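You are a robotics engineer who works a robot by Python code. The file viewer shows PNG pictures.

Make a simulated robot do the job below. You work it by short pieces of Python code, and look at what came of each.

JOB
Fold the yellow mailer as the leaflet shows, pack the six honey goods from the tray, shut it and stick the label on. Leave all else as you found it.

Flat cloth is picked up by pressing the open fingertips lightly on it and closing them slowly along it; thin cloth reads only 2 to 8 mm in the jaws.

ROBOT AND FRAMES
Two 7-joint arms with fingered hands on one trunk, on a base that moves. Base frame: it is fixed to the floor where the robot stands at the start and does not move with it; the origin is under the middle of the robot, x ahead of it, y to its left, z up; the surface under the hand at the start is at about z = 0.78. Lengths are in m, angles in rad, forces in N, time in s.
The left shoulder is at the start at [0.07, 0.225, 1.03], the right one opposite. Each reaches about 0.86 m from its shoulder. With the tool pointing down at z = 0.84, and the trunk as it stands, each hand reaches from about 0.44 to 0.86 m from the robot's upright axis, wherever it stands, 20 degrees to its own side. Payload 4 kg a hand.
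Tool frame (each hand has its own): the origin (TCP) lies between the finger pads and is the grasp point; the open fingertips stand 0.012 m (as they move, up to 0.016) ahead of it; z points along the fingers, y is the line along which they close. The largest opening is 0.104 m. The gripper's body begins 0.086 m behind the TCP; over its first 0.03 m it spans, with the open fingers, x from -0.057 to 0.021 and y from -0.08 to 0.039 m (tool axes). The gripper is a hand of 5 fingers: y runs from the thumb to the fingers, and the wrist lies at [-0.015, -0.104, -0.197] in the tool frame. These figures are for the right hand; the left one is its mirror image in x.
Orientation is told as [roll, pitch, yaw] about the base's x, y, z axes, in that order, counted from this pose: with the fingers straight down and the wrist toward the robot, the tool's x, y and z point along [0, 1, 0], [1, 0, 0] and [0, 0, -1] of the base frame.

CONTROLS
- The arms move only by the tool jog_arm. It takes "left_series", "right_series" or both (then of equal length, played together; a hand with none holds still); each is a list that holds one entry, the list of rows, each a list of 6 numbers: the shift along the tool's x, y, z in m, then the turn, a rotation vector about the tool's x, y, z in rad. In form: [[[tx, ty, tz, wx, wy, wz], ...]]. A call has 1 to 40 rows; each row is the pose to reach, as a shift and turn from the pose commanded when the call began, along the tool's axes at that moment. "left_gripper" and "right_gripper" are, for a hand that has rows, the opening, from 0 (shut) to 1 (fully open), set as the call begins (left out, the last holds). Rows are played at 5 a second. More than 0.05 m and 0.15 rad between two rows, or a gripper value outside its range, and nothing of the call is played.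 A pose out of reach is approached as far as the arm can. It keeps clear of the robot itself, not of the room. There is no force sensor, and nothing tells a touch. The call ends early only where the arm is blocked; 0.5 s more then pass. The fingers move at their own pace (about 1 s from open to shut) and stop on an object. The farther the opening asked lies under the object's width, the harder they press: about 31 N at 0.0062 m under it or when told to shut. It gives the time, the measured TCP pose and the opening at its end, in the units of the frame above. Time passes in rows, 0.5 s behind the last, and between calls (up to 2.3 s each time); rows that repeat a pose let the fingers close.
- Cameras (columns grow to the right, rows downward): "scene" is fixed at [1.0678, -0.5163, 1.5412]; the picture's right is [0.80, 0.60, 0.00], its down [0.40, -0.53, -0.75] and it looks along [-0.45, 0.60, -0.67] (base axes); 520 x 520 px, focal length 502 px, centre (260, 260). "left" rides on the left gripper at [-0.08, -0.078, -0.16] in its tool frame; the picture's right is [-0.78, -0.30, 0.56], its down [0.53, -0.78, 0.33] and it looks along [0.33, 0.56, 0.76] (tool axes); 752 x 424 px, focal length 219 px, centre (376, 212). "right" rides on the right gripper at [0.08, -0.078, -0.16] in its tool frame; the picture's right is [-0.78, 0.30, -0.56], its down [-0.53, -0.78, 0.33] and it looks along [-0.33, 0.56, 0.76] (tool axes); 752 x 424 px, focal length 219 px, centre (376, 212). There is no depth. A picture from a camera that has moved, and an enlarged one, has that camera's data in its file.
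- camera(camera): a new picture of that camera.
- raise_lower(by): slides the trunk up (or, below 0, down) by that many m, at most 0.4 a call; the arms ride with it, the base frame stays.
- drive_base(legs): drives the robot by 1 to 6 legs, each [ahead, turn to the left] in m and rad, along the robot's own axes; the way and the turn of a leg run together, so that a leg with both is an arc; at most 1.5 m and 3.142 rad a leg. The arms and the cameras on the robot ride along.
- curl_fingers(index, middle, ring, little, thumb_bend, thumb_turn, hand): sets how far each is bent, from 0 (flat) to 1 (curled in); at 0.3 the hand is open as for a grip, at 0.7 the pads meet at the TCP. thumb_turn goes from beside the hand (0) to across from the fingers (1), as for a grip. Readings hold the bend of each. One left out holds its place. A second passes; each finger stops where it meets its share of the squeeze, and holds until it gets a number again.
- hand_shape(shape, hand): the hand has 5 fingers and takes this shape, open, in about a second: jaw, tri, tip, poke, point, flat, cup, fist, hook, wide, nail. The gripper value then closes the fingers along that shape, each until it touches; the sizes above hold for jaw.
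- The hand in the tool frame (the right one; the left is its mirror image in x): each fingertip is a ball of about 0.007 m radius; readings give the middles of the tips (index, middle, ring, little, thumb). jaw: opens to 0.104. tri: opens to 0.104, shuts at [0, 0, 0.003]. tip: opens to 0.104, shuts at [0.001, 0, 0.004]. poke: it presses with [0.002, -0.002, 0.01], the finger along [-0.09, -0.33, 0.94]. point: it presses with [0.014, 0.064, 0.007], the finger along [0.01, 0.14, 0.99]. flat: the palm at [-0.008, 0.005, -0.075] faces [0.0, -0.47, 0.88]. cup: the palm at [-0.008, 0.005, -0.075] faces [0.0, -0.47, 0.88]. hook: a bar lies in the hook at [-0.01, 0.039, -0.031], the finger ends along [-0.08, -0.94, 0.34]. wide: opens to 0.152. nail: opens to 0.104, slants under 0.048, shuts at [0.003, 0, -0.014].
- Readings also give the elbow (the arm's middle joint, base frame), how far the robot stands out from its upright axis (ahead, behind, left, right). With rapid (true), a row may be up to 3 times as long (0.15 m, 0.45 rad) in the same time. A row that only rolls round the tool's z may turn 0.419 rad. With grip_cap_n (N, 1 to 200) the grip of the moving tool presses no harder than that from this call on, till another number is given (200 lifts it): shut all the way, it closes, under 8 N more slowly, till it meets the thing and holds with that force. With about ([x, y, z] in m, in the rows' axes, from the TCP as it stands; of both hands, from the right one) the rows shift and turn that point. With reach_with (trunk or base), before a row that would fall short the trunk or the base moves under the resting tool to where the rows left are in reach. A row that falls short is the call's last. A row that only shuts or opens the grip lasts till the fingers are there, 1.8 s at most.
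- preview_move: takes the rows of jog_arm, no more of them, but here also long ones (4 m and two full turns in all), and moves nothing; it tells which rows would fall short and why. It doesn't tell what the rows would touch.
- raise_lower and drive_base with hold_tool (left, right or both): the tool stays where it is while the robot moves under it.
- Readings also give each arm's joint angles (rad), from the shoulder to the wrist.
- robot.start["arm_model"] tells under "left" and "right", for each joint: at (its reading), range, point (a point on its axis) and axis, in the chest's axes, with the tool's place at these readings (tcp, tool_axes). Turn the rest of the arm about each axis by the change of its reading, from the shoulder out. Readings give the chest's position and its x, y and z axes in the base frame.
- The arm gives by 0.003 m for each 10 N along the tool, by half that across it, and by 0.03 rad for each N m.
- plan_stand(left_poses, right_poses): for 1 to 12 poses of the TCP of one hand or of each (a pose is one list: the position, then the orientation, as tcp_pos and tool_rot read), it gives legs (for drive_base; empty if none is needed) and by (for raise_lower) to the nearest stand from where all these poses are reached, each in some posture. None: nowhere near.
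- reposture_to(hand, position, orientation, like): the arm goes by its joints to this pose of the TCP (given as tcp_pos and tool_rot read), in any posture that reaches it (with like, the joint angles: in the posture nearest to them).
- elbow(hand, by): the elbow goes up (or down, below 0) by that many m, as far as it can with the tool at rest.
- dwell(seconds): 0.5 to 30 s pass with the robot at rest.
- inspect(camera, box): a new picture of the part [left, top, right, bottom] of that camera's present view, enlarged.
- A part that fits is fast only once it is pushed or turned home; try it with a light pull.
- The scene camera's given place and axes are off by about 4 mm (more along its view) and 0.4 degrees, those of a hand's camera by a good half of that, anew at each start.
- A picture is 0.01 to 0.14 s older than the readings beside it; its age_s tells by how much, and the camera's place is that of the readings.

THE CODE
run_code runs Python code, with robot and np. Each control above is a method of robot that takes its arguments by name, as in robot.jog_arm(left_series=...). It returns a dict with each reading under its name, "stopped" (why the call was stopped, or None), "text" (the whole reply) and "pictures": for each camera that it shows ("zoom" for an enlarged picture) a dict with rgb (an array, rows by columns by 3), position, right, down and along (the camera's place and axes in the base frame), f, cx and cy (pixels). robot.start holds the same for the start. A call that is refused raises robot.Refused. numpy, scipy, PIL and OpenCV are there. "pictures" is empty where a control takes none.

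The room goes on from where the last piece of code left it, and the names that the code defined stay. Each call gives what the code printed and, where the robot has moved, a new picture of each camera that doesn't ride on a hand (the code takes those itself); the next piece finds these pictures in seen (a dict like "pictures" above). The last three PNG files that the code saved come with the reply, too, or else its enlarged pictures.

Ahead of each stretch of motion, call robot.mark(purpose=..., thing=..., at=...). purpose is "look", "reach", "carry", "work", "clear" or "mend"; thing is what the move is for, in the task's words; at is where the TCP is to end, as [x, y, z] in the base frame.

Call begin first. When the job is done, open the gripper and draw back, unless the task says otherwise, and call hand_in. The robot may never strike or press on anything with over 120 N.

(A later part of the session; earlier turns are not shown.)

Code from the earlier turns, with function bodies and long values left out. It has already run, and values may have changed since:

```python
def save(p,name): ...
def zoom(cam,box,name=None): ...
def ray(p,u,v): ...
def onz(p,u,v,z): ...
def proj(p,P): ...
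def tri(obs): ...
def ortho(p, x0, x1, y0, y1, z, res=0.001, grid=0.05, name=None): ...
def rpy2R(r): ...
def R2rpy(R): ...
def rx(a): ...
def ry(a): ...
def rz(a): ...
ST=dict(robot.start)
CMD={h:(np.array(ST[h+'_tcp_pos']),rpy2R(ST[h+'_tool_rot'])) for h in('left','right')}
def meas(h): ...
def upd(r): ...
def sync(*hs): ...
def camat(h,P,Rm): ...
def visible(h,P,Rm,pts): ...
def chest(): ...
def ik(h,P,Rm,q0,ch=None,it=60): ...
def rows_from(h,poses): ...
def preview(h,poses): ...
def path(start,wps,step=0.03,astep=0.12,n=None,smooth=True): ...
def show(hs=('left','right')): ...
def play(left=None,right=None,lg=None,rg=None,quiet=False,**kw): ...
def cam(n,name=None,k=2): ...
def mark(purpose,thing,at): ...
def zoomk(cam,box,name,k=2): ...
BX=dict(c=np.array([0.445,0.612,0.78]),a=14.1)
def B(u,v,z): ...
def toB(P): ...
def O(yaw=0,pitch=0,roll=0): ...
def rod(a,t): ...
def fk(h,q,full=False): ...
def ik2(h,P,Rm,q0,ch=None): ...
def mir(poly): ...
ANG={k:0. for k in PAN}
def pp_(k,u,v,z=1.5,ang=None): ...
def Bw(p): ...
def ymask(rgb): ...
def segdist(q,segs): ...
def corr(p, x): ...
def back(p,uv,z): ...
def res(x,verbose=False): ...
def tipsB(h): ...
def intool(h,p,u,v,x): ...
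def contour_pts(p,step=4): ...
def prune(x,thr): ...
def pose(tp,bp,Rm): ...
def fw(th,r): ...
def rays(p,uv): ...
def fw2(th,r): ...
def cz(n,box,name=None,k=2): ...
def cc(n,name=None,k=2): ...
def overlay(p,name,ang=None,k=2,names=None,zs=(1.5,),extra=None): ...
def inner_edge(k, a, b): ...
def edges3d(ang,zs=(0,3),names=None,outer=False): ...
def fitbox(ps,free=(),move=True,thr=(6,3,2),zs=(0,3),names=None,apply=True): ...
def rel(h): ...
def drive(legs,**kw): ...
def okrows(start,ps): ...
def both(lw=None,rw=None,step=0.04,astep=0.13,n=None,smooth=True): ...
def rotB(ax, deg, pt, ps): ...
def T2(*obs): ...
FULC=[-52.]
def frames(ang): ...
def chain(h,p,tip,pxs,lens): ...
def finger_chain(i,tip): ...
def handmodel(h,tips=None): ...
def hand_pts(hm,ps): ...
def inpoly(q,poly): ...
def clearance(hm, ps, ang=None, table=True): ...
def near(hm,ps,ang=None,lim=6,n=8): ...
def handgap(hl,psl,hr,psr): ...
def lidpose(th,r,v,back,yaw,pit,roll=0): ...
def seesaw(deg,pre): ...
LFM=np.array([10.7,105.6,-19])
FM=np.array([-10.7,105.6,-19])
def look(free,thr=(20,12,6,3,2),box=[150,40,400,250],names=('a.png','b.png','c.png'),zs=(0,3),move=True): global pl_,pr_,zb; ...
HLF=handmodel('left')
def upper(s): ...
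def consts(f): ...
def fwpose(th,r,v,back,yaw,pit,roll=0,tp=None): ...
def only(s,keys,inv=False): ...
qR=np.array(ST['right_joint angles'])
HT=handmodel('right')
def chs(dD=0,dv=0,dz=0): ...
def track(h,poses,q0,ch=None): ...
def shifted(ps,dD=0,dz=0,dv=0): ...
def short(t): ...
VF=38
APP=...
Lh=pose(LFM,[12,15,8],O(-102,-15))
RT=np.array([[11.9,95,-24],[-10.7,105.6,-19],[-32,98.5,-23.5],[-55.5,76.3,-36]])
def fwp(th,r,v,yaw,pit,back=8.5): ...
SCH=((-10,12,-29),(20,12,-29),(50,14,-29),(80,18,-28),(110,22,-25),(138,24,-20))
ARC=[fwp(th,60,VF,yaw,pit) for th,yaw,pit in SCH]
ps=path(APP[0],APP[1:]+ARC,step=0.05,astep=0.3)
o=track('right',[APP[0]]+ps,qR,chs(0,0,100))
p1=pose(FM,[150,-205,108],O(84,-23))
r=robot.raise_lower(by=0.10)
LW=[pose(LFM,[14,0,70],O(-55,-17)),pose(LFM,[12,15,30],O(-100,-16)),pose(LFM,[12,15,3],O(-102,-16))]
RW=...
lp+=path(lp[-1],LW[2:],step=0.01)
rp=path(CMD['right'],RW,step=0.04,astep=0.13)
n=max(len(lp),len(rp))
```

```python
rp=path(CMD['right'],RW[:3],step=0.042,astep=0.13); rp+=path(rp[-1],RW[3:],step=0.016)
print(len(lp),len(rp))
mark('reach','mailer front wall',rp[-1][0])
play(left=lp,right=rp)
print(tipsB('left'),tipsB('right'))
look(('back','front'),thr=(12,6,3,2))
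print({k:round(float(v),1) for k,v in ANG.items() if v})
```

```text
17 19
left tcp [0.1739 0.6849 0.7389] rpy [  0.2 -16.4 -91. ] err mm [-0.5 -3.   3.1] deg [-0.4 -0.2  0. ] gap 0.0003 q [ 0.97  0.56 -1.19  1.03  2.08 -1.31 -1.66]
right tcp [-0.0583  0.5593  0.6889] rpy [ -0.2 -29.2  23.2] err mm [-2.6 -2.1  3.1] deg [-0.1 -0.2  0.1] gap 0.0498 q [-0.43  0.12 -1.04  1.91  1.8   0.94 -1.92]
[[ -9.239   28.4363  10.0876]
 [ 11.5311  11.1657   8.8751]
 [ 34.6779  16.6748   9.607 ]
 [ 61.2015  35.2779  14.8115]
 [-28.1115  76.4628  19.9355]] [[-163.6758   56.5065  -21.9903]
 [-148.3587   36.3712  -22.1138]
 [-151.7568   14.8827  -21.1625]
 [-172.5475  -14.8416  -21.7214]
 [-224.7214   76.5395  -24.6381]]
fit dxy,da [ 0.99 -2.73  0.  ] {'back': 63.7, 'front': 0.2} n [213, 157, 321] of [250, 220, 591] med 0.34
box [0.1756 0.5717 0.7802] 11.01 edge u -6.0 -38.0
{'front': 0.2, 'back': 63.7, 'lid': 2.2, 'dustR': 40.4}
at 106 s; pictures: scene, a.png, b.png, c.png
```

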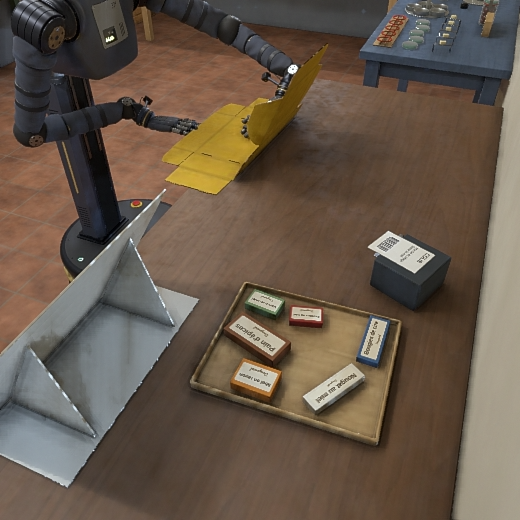

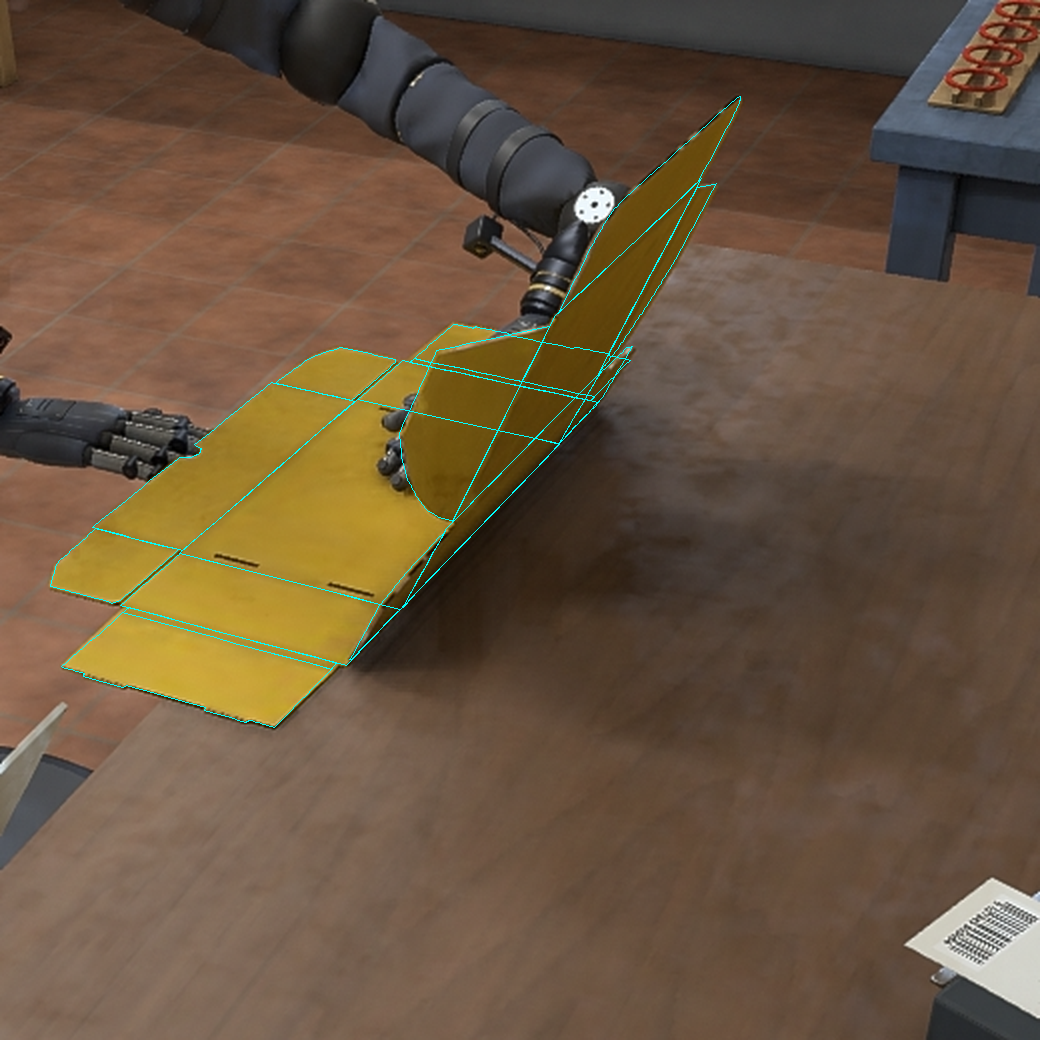

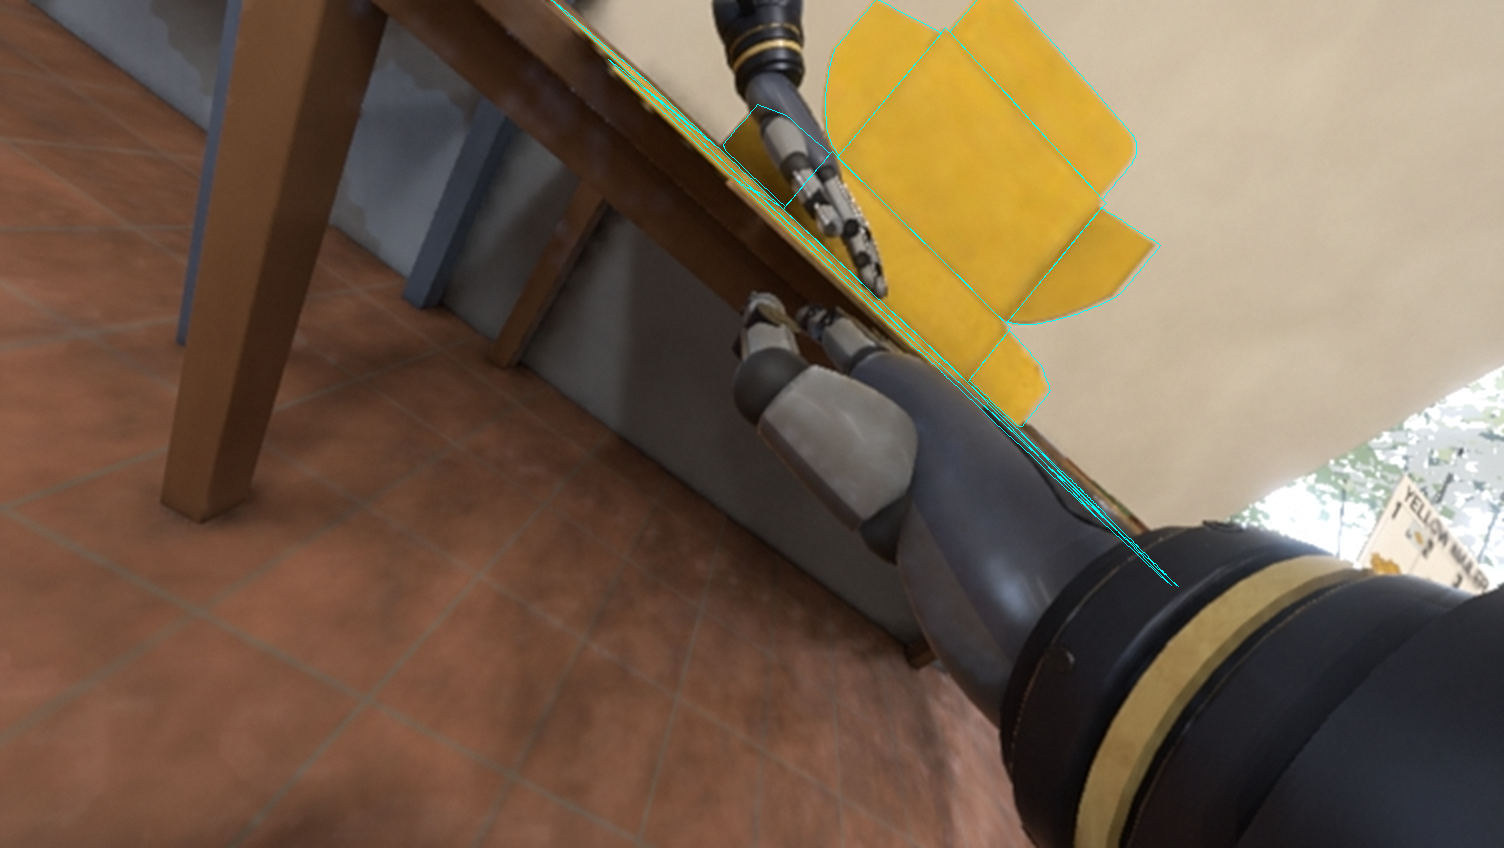

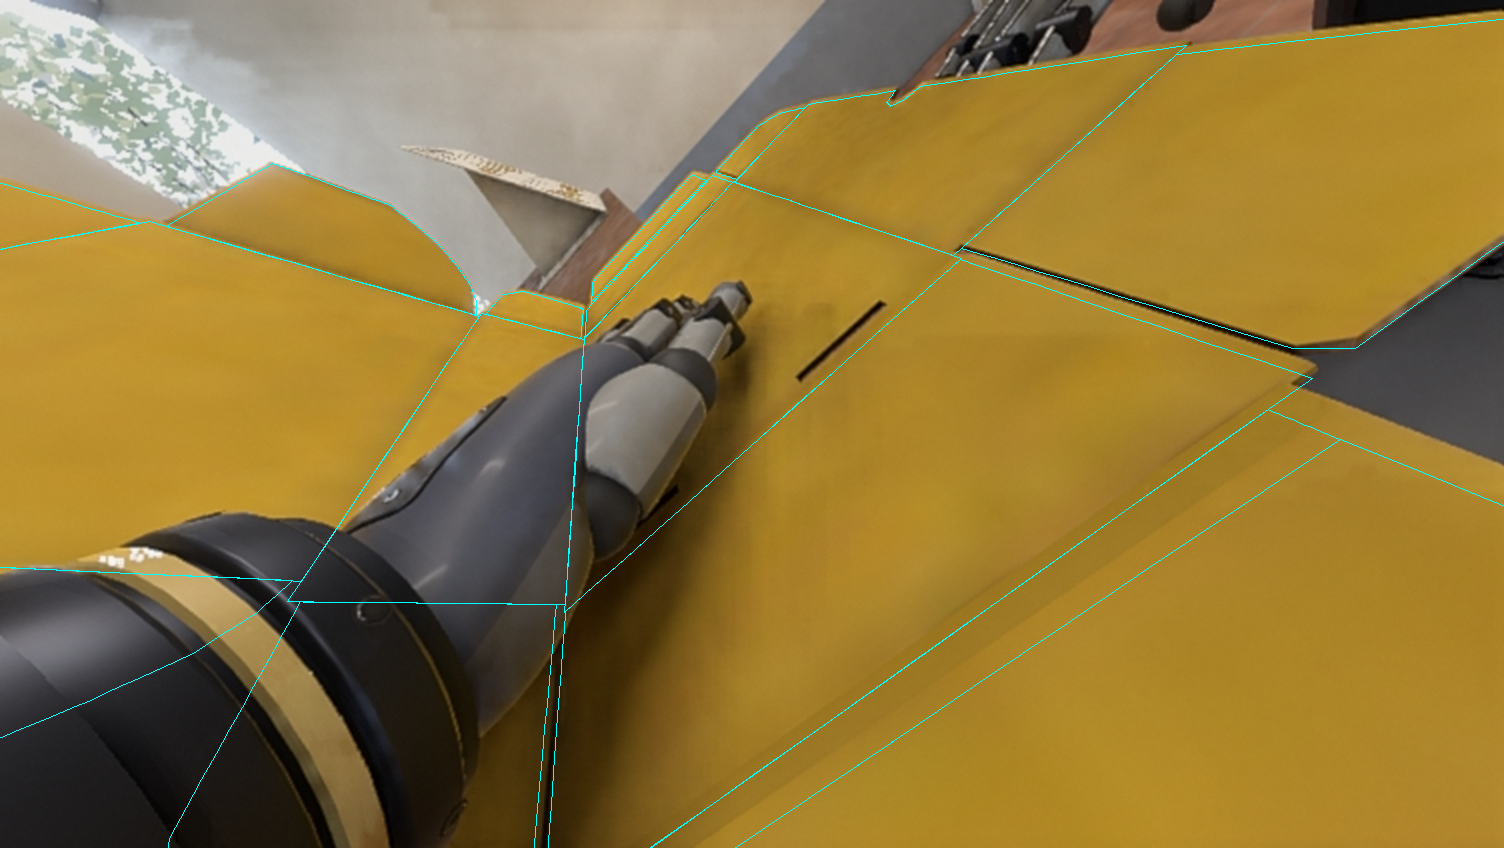

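```python
sync('right')
print(np.array(ST['left_fingertips'])*1000)
SCH=((5,12,-30),(25,12,-30),(50,13,-29),(80,15,-28),(110,18,-25),(138,20,-20))
ARC=[fwp(th,60,VF,yaw,pit) for th,yaw,pit in SCH]
rp=path(CMD['right'],ARC,step=0.012)
print(len(rp),preview('right',rp))
o=track('right',rp,ST['right_joint angles'])
print(np.round([np.r_[x[0],x[1]*1000] for x in o][::2],2))
```

```text
[[-12.2  95.6 -25.5]
 [ 11.7 107.3 -20.7]
 [ 33.2  97.7 -24.2]
 [ 55.3  76.4 -35.8]
 [-40.6  57.1 -47.2]]
13 every row is in reach
right fingertips at the last pose, as now bent (base frame): [[0.1, 0.613, 0.831], [0.121, 0.599, 0.829], [0.125, 0.577, 0.832], [0.115, 0.544, 0.835], [0.037, 0.613, 0.839]]
[[-0.27  0.19 -1.21  1.94  1.89  1.13 -1.89  0.03]
 [-0.27  0.19 -1.22  2.    1.91  1.16 -1.95  0.03]
 [-0.24  0.19 -1.22  2.08  1.98  1.2  -2.05  0.04]
 [-0.18  0.19 -1.21  2.14  2.08  1.23 -2.13  0.06]
 [-0.09  0.21 -1.2   2.18  2.22  1.27 -2.19  0.07]
 [ 0.02  0.24 -1.17  2.2   2.4   1.31 -2.24  0.08]
 [ 0.13  0.25 -1.12  2.19  2.62  1.35 -2.29  0.1 ]]
at 106 s; pictures: scene
```

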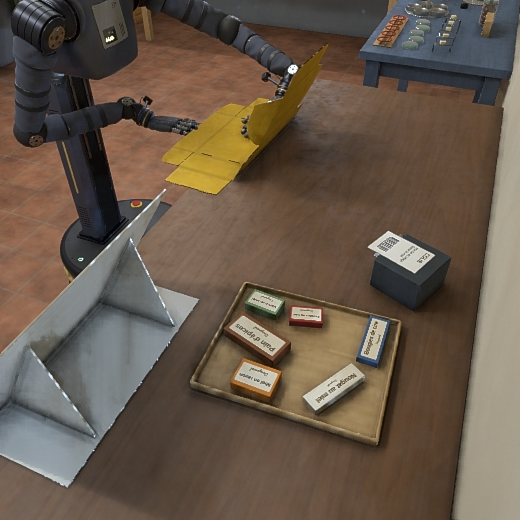

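```python
Lh=(CMD['left'][0]+np.array([0,0,-0.005]),CMD['left'][1])
rp=path(CMD['right'],ARC[:4],step=0.012)
mark('work','mailer front wall',rp[-1][0])
play(left=[Lh],right=rp)
print(tipsB('left'),tipsB('right'))
ANG['front']=78
look(('back','front'),thr=(30,20,12,6,3,2))
print({k:round(float(v),1) for k,v in ANG.items() if v})
```

```text
left tcp [0.1764 0.6842 0.7429] rpy [  0.2 -19.  -90.4] err mm [ 2.  -3.7 12.1] deg [-3.  -0.2  0.6] gap 0.0003 q [ 0.96  0.55 -1.16  1.    2.11 -1.33 -1.68]
right tcp [-0.0195  0.5611  0.7703] rpy [  0.3 -27.5  25.7] err mm [-2.7 -0.2 -2.7] deg [ 0.1  0.6 -0.1] gap 0.0498 q [-0.36  0.09 -1.    2.17  2.13  1.02 -2.34]
[[ -5.1154  30.0491  18.7044]
 [ 15.8916  15.2681  17.2866]
 [ 38.0365  20.9199  17.5477]
 [ 64.3971  40.0224  21.6553]
 [-24.5175  80.8328  23.6893]] [[-125.0216   56.9568   57.3892]
 [-108.557    38.4906   52.2661]
 [-111.199    14.1588   59.5149]
 [-130.4333  -14.7361   57.8041]
 [-187.0134   74.0242   56.6082]]
fit dxy,da [ -4.3  -10.37   3.75] {'back': 69.4, 'front': 73.3} n [37, 12, 187] of [225, 225, 570] med 0.57
box [0.1713 0.5614 0.7802] 14.76 edge u -15.0 -12.0
{'front': 73.3, 'back': 69.4, 'lid': 2.2, 'dustR': 40.4}
at 109 s; pictures: scene, a.png, b.png, c.png
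```

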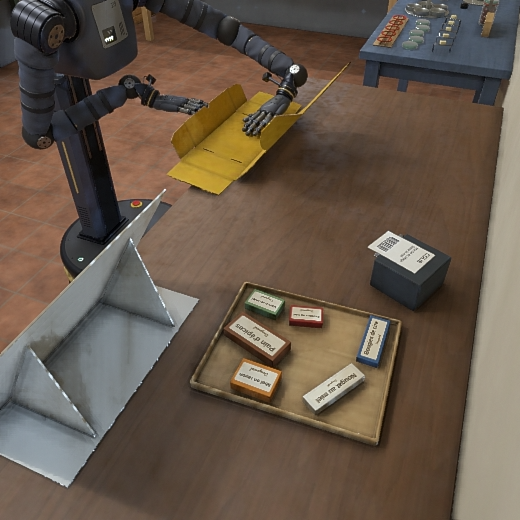

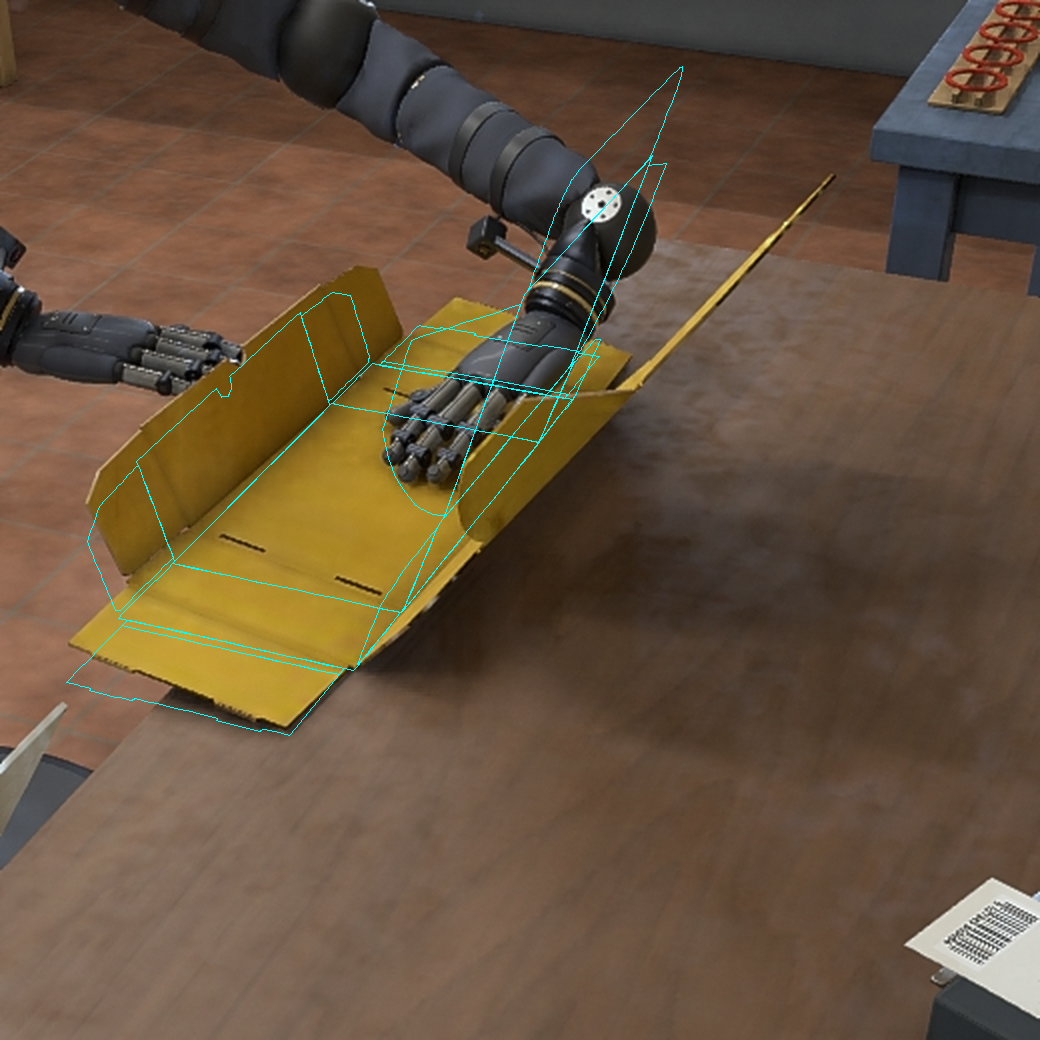

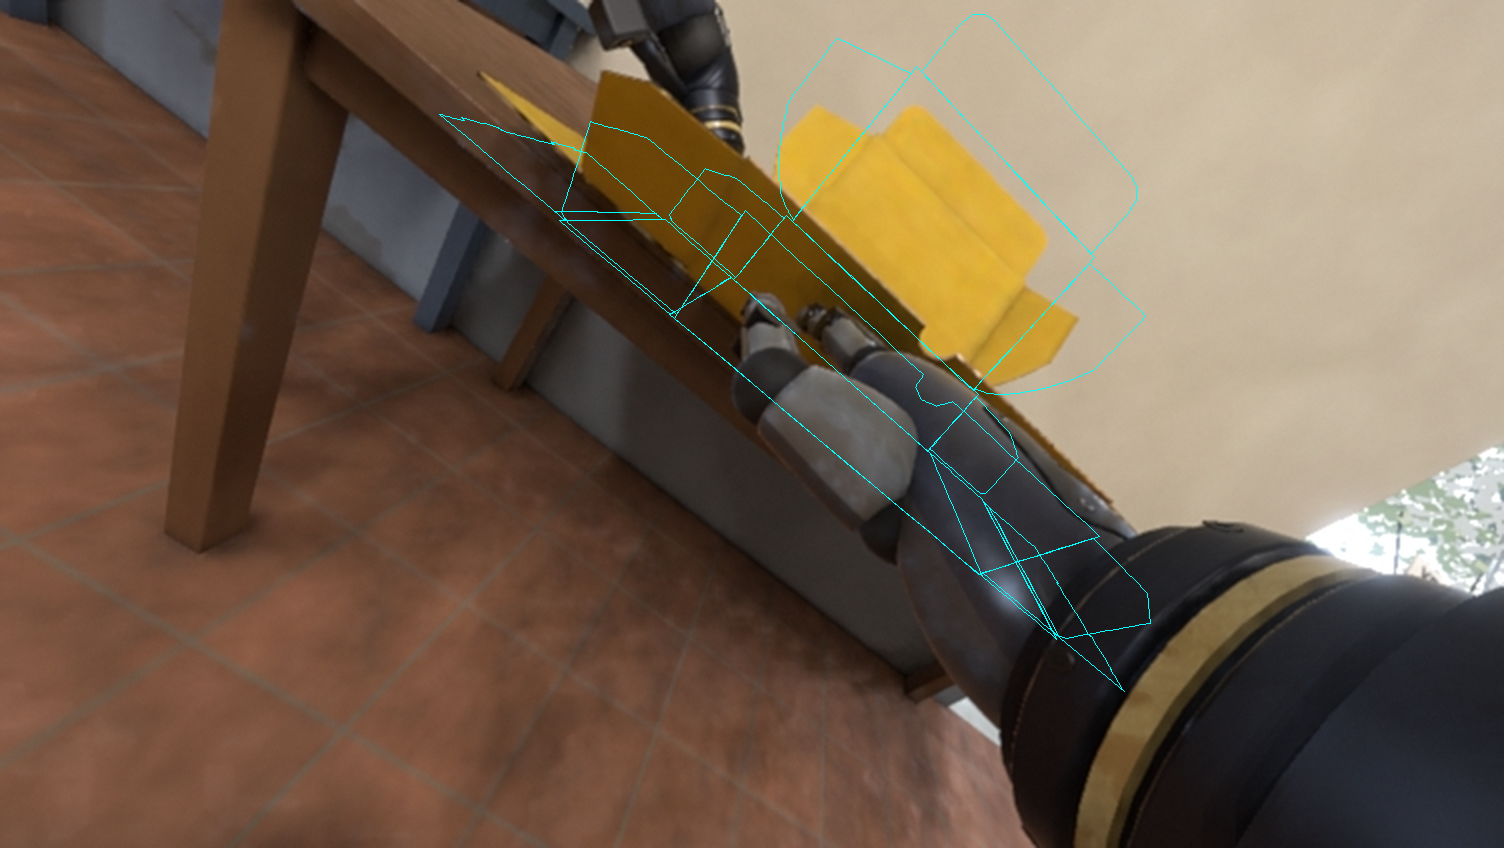

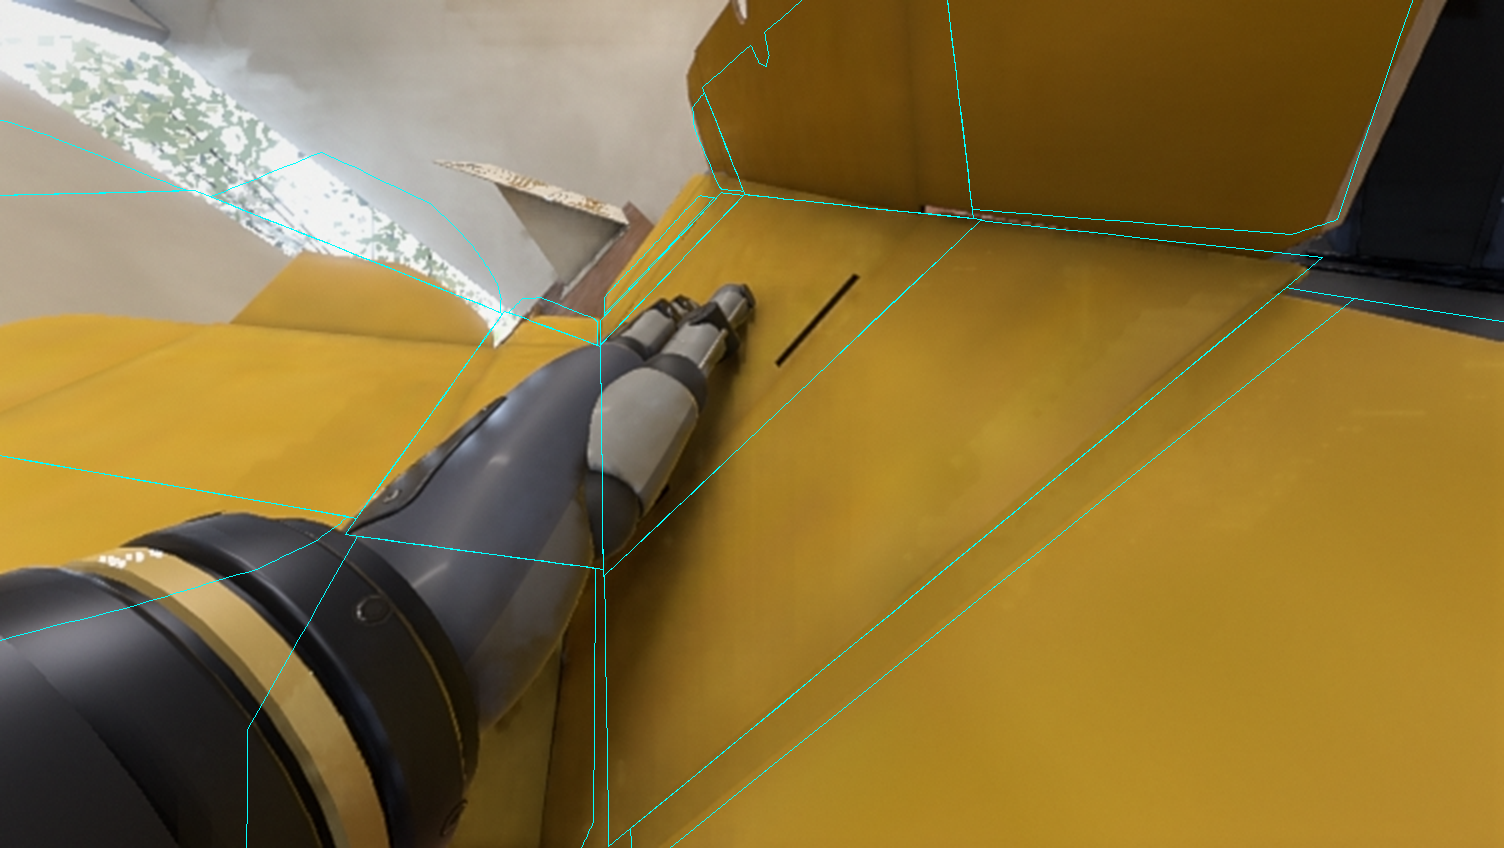

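```python
BX['c']=np.array([0.1756,0.5727,0.7802]); BX['a']=11.0
FULC[0]=88.
ANG.update(tilt=7); print(pp_('base',-88,0))
ANG.update(tilt=-7); print(pp_('base',-88,0))
```

```text
[-86.8709   0.     -19.9602]
[-86.5053   0.      22.9378]
at 109 s; pictures: none, as the robot has not moved
```

```python
print(toB(pp_('base',-88,0)) if False else '')
ANG.update(tilt=-7,back=50,front=62,lid=2,dustR=38)
look(('back','front','tilt','lid'),thr=(40,30,20,12,6,3,2))
print({k:round(float(v),1) for k,v in ANG.items() if v})
```

```text
fit dxy,da [ 2.53 -1.01  0.74] {'back': 55.5, 'front': 59.0, 'tilt': -7.1, 'lid': 4.0} n [173, 144, 286] of [225, 212, 557] med 0.51
box [0.1781 0.5717 0.7802] 11.74 edge u -12.0 -37.0
{'front': 59.0, 'back': 55.5, 'lid': 4.0, 'dustR': 38.0, 'tilt': -7.1}
at 109 s; pictures: a.png, b.png, c.png
```

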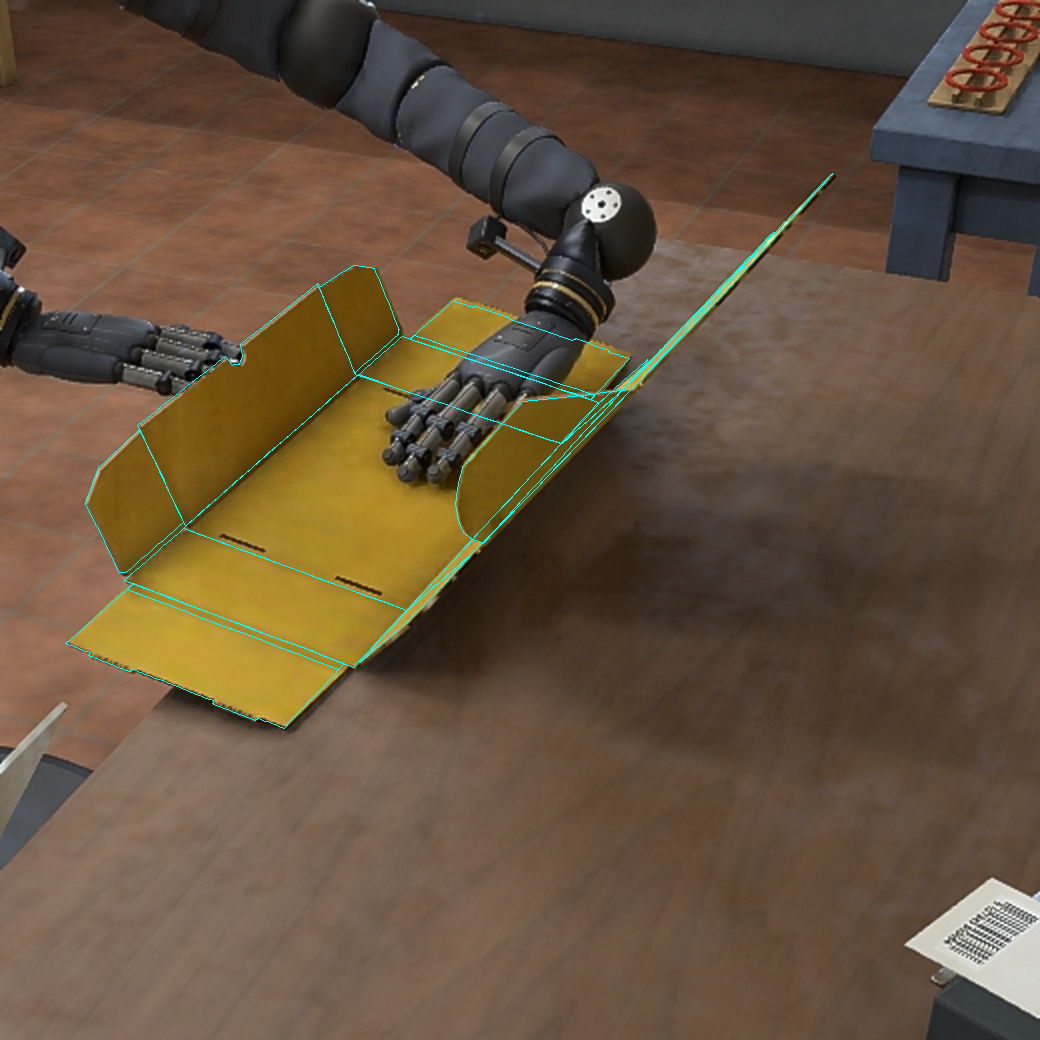

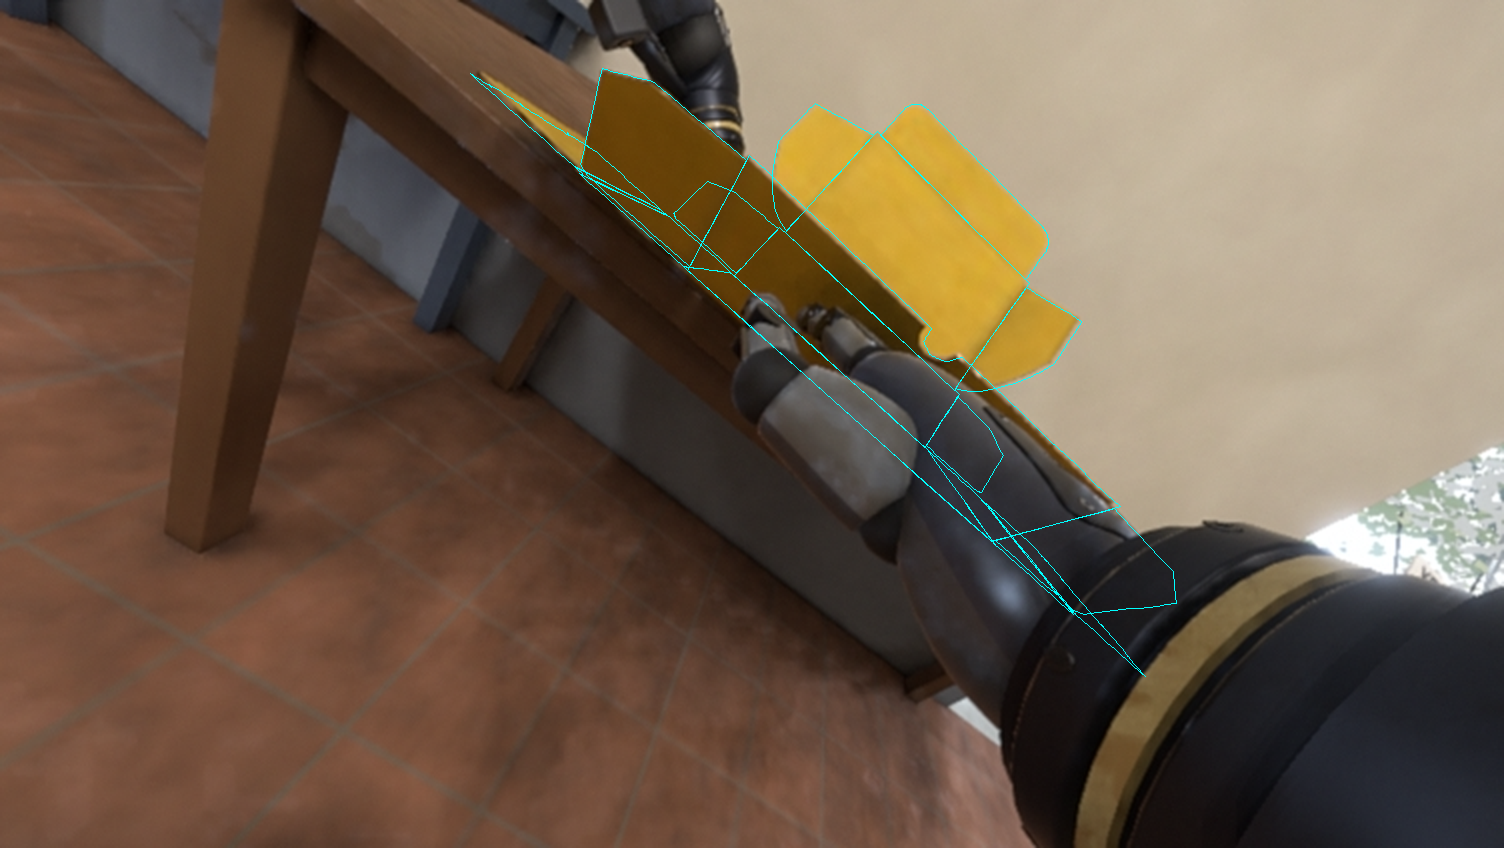

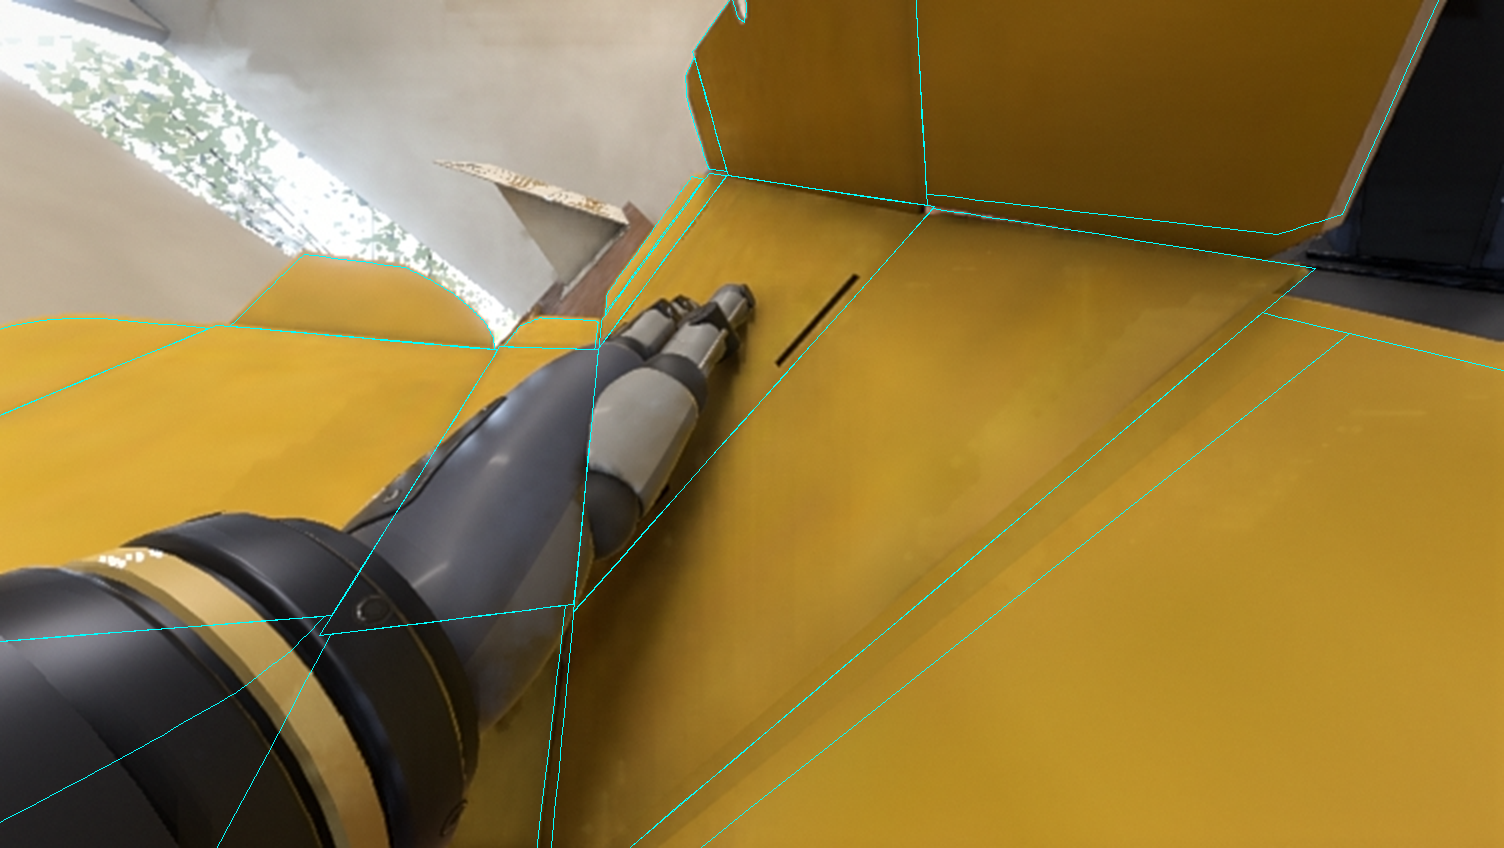

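```python
ARC2=[fwp(th,r_,VF,yaw,pit) for th,r_,yaw,pit in ((95,55,16,-27),(115,55,18,-24),(139,58,20,-20))]
rp=path(CMD['right'],ARC2,step=0.011)
t=preview('right',rp); print(len(rp),short(t))
if t.startswith('every'):
    mark('work','mailer front wall',rp[-1][0])
    play(right=rp)
    print(tipsB('left'),tipsB('right'))
    ANG.update(tilt=0,back=60,front=132)
    look(('back','front','tilt','lid'),thr=(40,30,20,12,6,3,2))
    print({k:round(float(v),1) for k,v in ANG.items() if v})
```

```text
5 every row is in reach
right tcp [0.037  0.5594 0.7739] rpy [  0.1 -20.7  31.6] err mm [-0.3  0.3  1.7] deg [ 0.4 -0.6 -0.2] gap 0.0498 q [-0.05  0.18 -0.96  2.2   2.59  1.22 -2.48]
[[ -8.4132  34.8277   8.6487]
 [ 12.1132  18.8333   8.3224]
 [ 35.5992  23.0747  10.913 ]
 [ 61.9727  40.9662  17.2661]
 [-28.5711  83.0535  21.0608]] [[ -68.2243   55.4361   51.7689]
 [ -52.1234   39.5651   46.0346]
 [ -51.769    13.4272   52.1871]
 [ -67.1556  -16.3693   55.2582]
 [-131.2019   67.1452   57.3909]]
fit dxy,da [ 9.34 13.48 -3.6 ] {'back': 54.5, 'front': 128.6, 'tilt': -0.1, 'lid': 2.9} n [120, 144, 179] of [215, 242, 584] med 0.44
box [0.1875 0.5852 0.7802] 8.14 edge u -8.0 -67.0
{'front': 128.6, 'back': 54.5, 'lid': 2.9, 'dustR': 38.0, 'tilt': -0.1}
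at 110 s; pictures: scene, a.png, b.png, c.png
```

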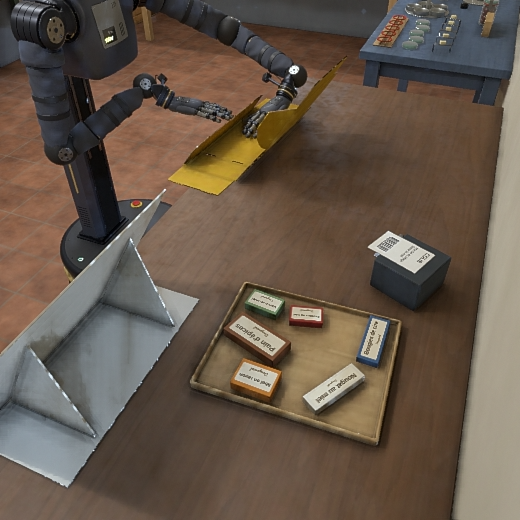

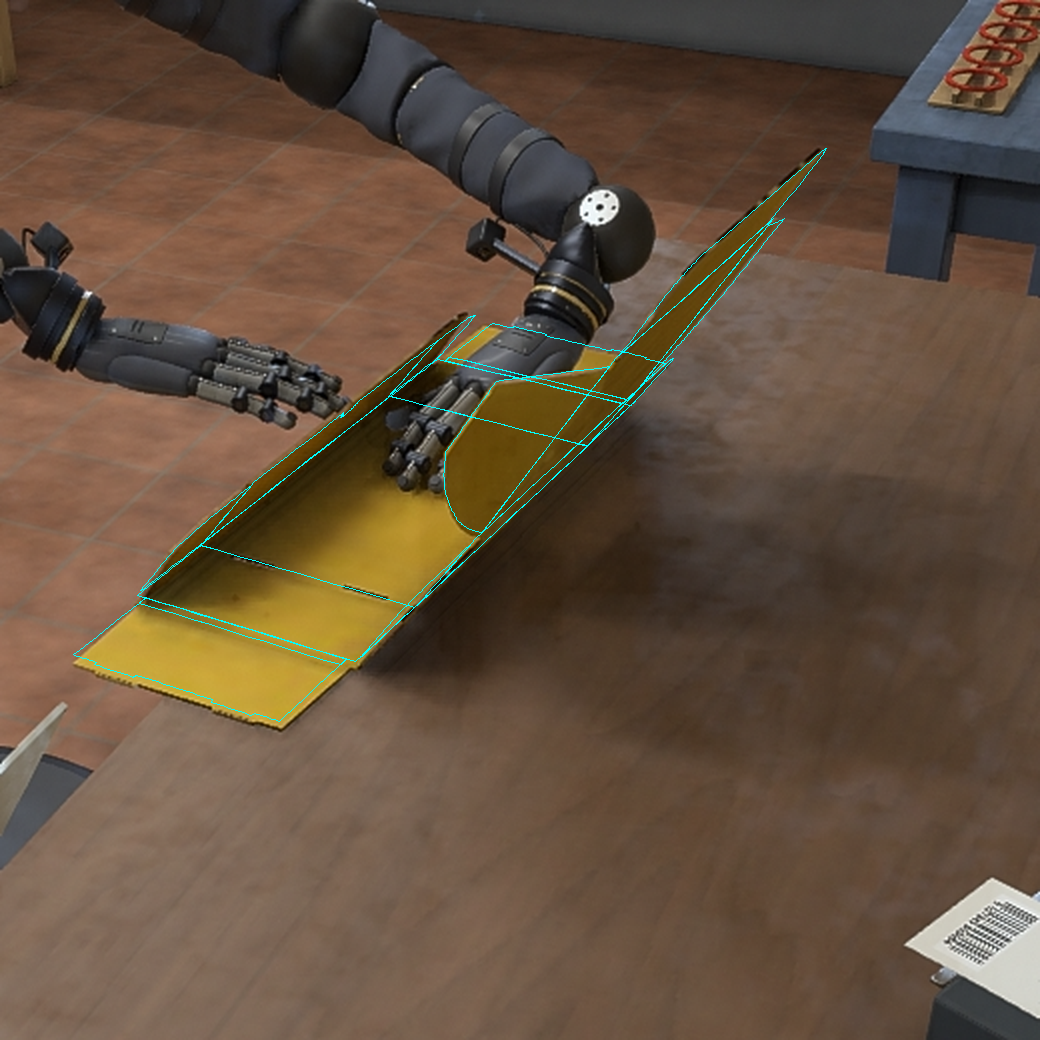

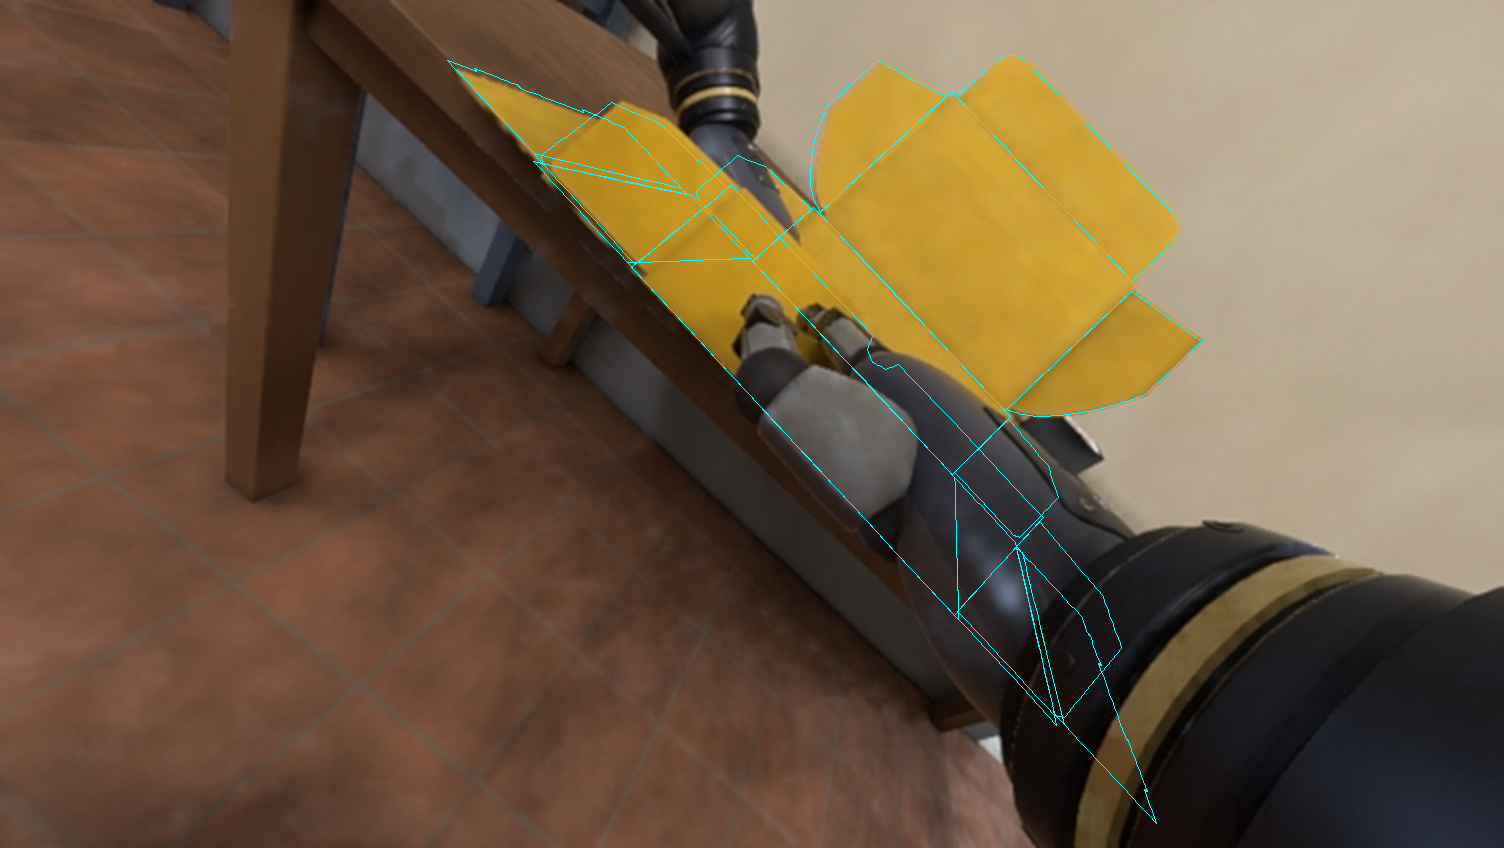

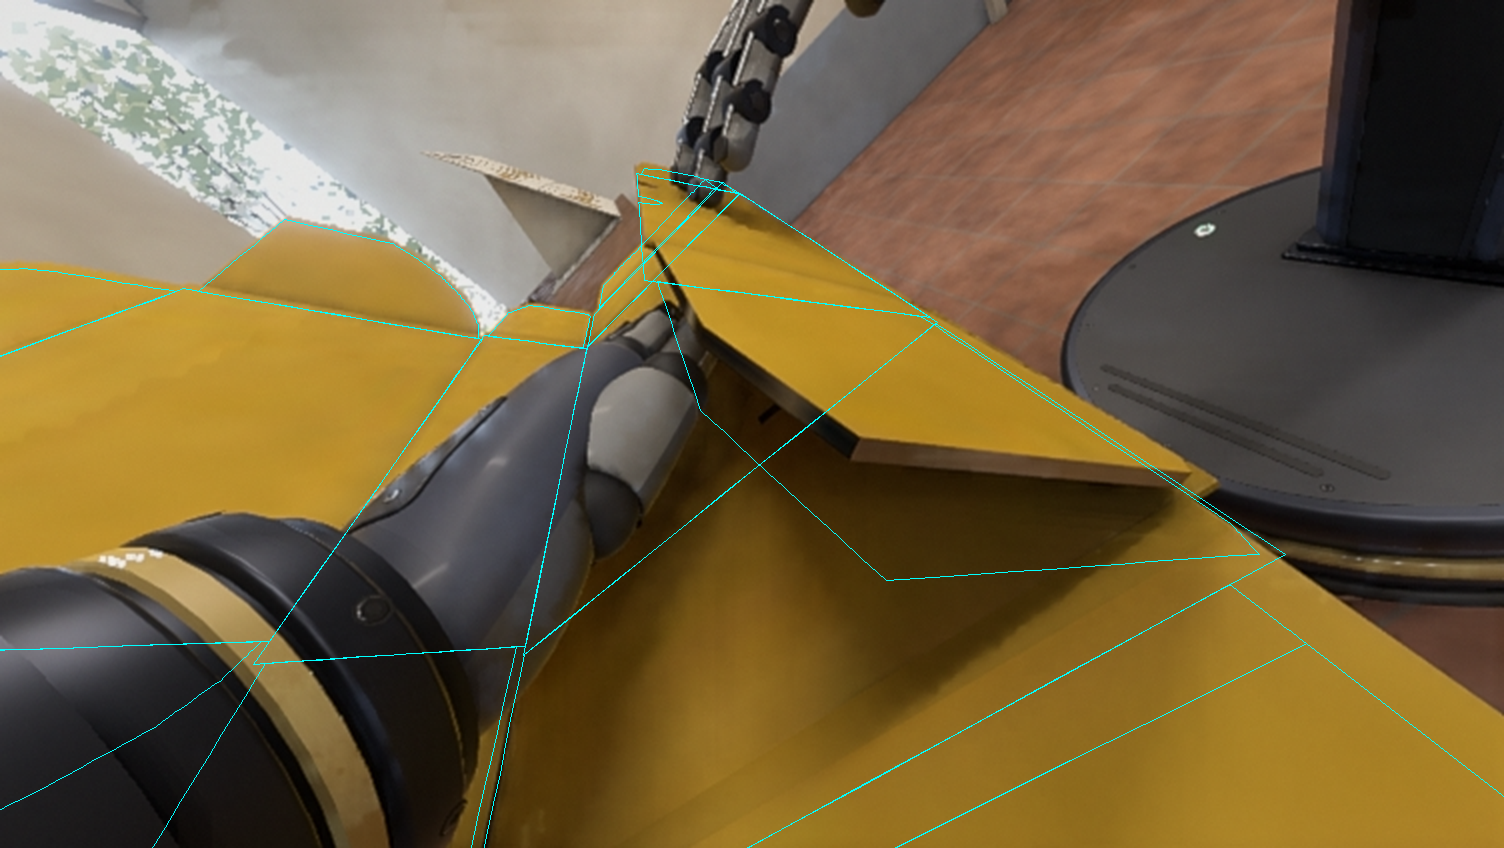

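```python
BX['c']=B(0,-9,0); BX['c'][2]=0.7802; ANG['tilt']=0
look(('back','front','lid'),thr=(20,12,6,3,2),names=())
print({k:round(float(v),1) for k,v in ANG.items() if v})
print(tipsB('right')[:3],tipsB('left')[:3])
ARC3=[fwp(th,r_,VF-8,yaw,pit) for th,r_,yaw,pit in ((112,55,22,-23),(92,55,23,-25),(74,55,24,-26),(58,55,25,-27))]
rp=path(CMD['right'],ARC3,step=0.013)
t=preview('right',rp); print(len(rp),short(t))
if t.startswith('every'):
    mark('clear','mailer front wall',rp[-1][0])
    play(right=rp)
    ANG.update(front=72)
    look(('back','front','lid'),thr=(40,30,20,12,6,3,2))
    print({k:round(float(v),1) for k,v in ANG.items() if v})
    print(near(HT,meas('right'),ANG,lim=25,n=3))
```

```text
fit dxy,da [-0.89  8.31  0.09] {'back': 54.5, 'front': 124.1, 'lid': 2.8} n [123, 161, 191] of [216, 242, 584] med 0.47
box [0.1879 0.5846 0.7802] 8.23 edge u -9.0 -66.0
{'front': 124.1, 'back': 54.5, 'lid': 2.8, 'dustR': 38.0}
[[-82.9676  39.7938  51.7689]
 [-65.9246  24.9391  46.0346]
 [-63.9694  -1.128   52.1871]] [[-22.0063  22.8888   8.6487]
 [ -0.5384   8.1821   8.3224]
 [ 22.6436  13.8545  10.913 ]]
6 every row is in reach
right tcp [-0.0175  0.5606  0.7582] rpy [  0.3 -26.7  33.2] err mm [0.5 2.2 0.1] deg [0.1 0.4 0.1] gap 0.0498 q [-0.16  0.26 -1.12  2.19  2.3   1.09 -2.27]
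fit dxy,da [-0.22 -6.18  0.81] {'back': 54.8, 'front': 63.2, 'lid': 2.4} n [250, 136, 273] of [295, 211, 605] med 0.46
box [0.1876 0.5784 0.7802] 9.04 edge u -11.0 -61.0
{'front': 63.2, 'back': 54.8, 'lid': 2.4, 'dustR': 38.0}
ringD-front:2o middleD-front:4o ringM-front:8o
at 112 s; pictures: scene, a.png, b.png, c.png
```

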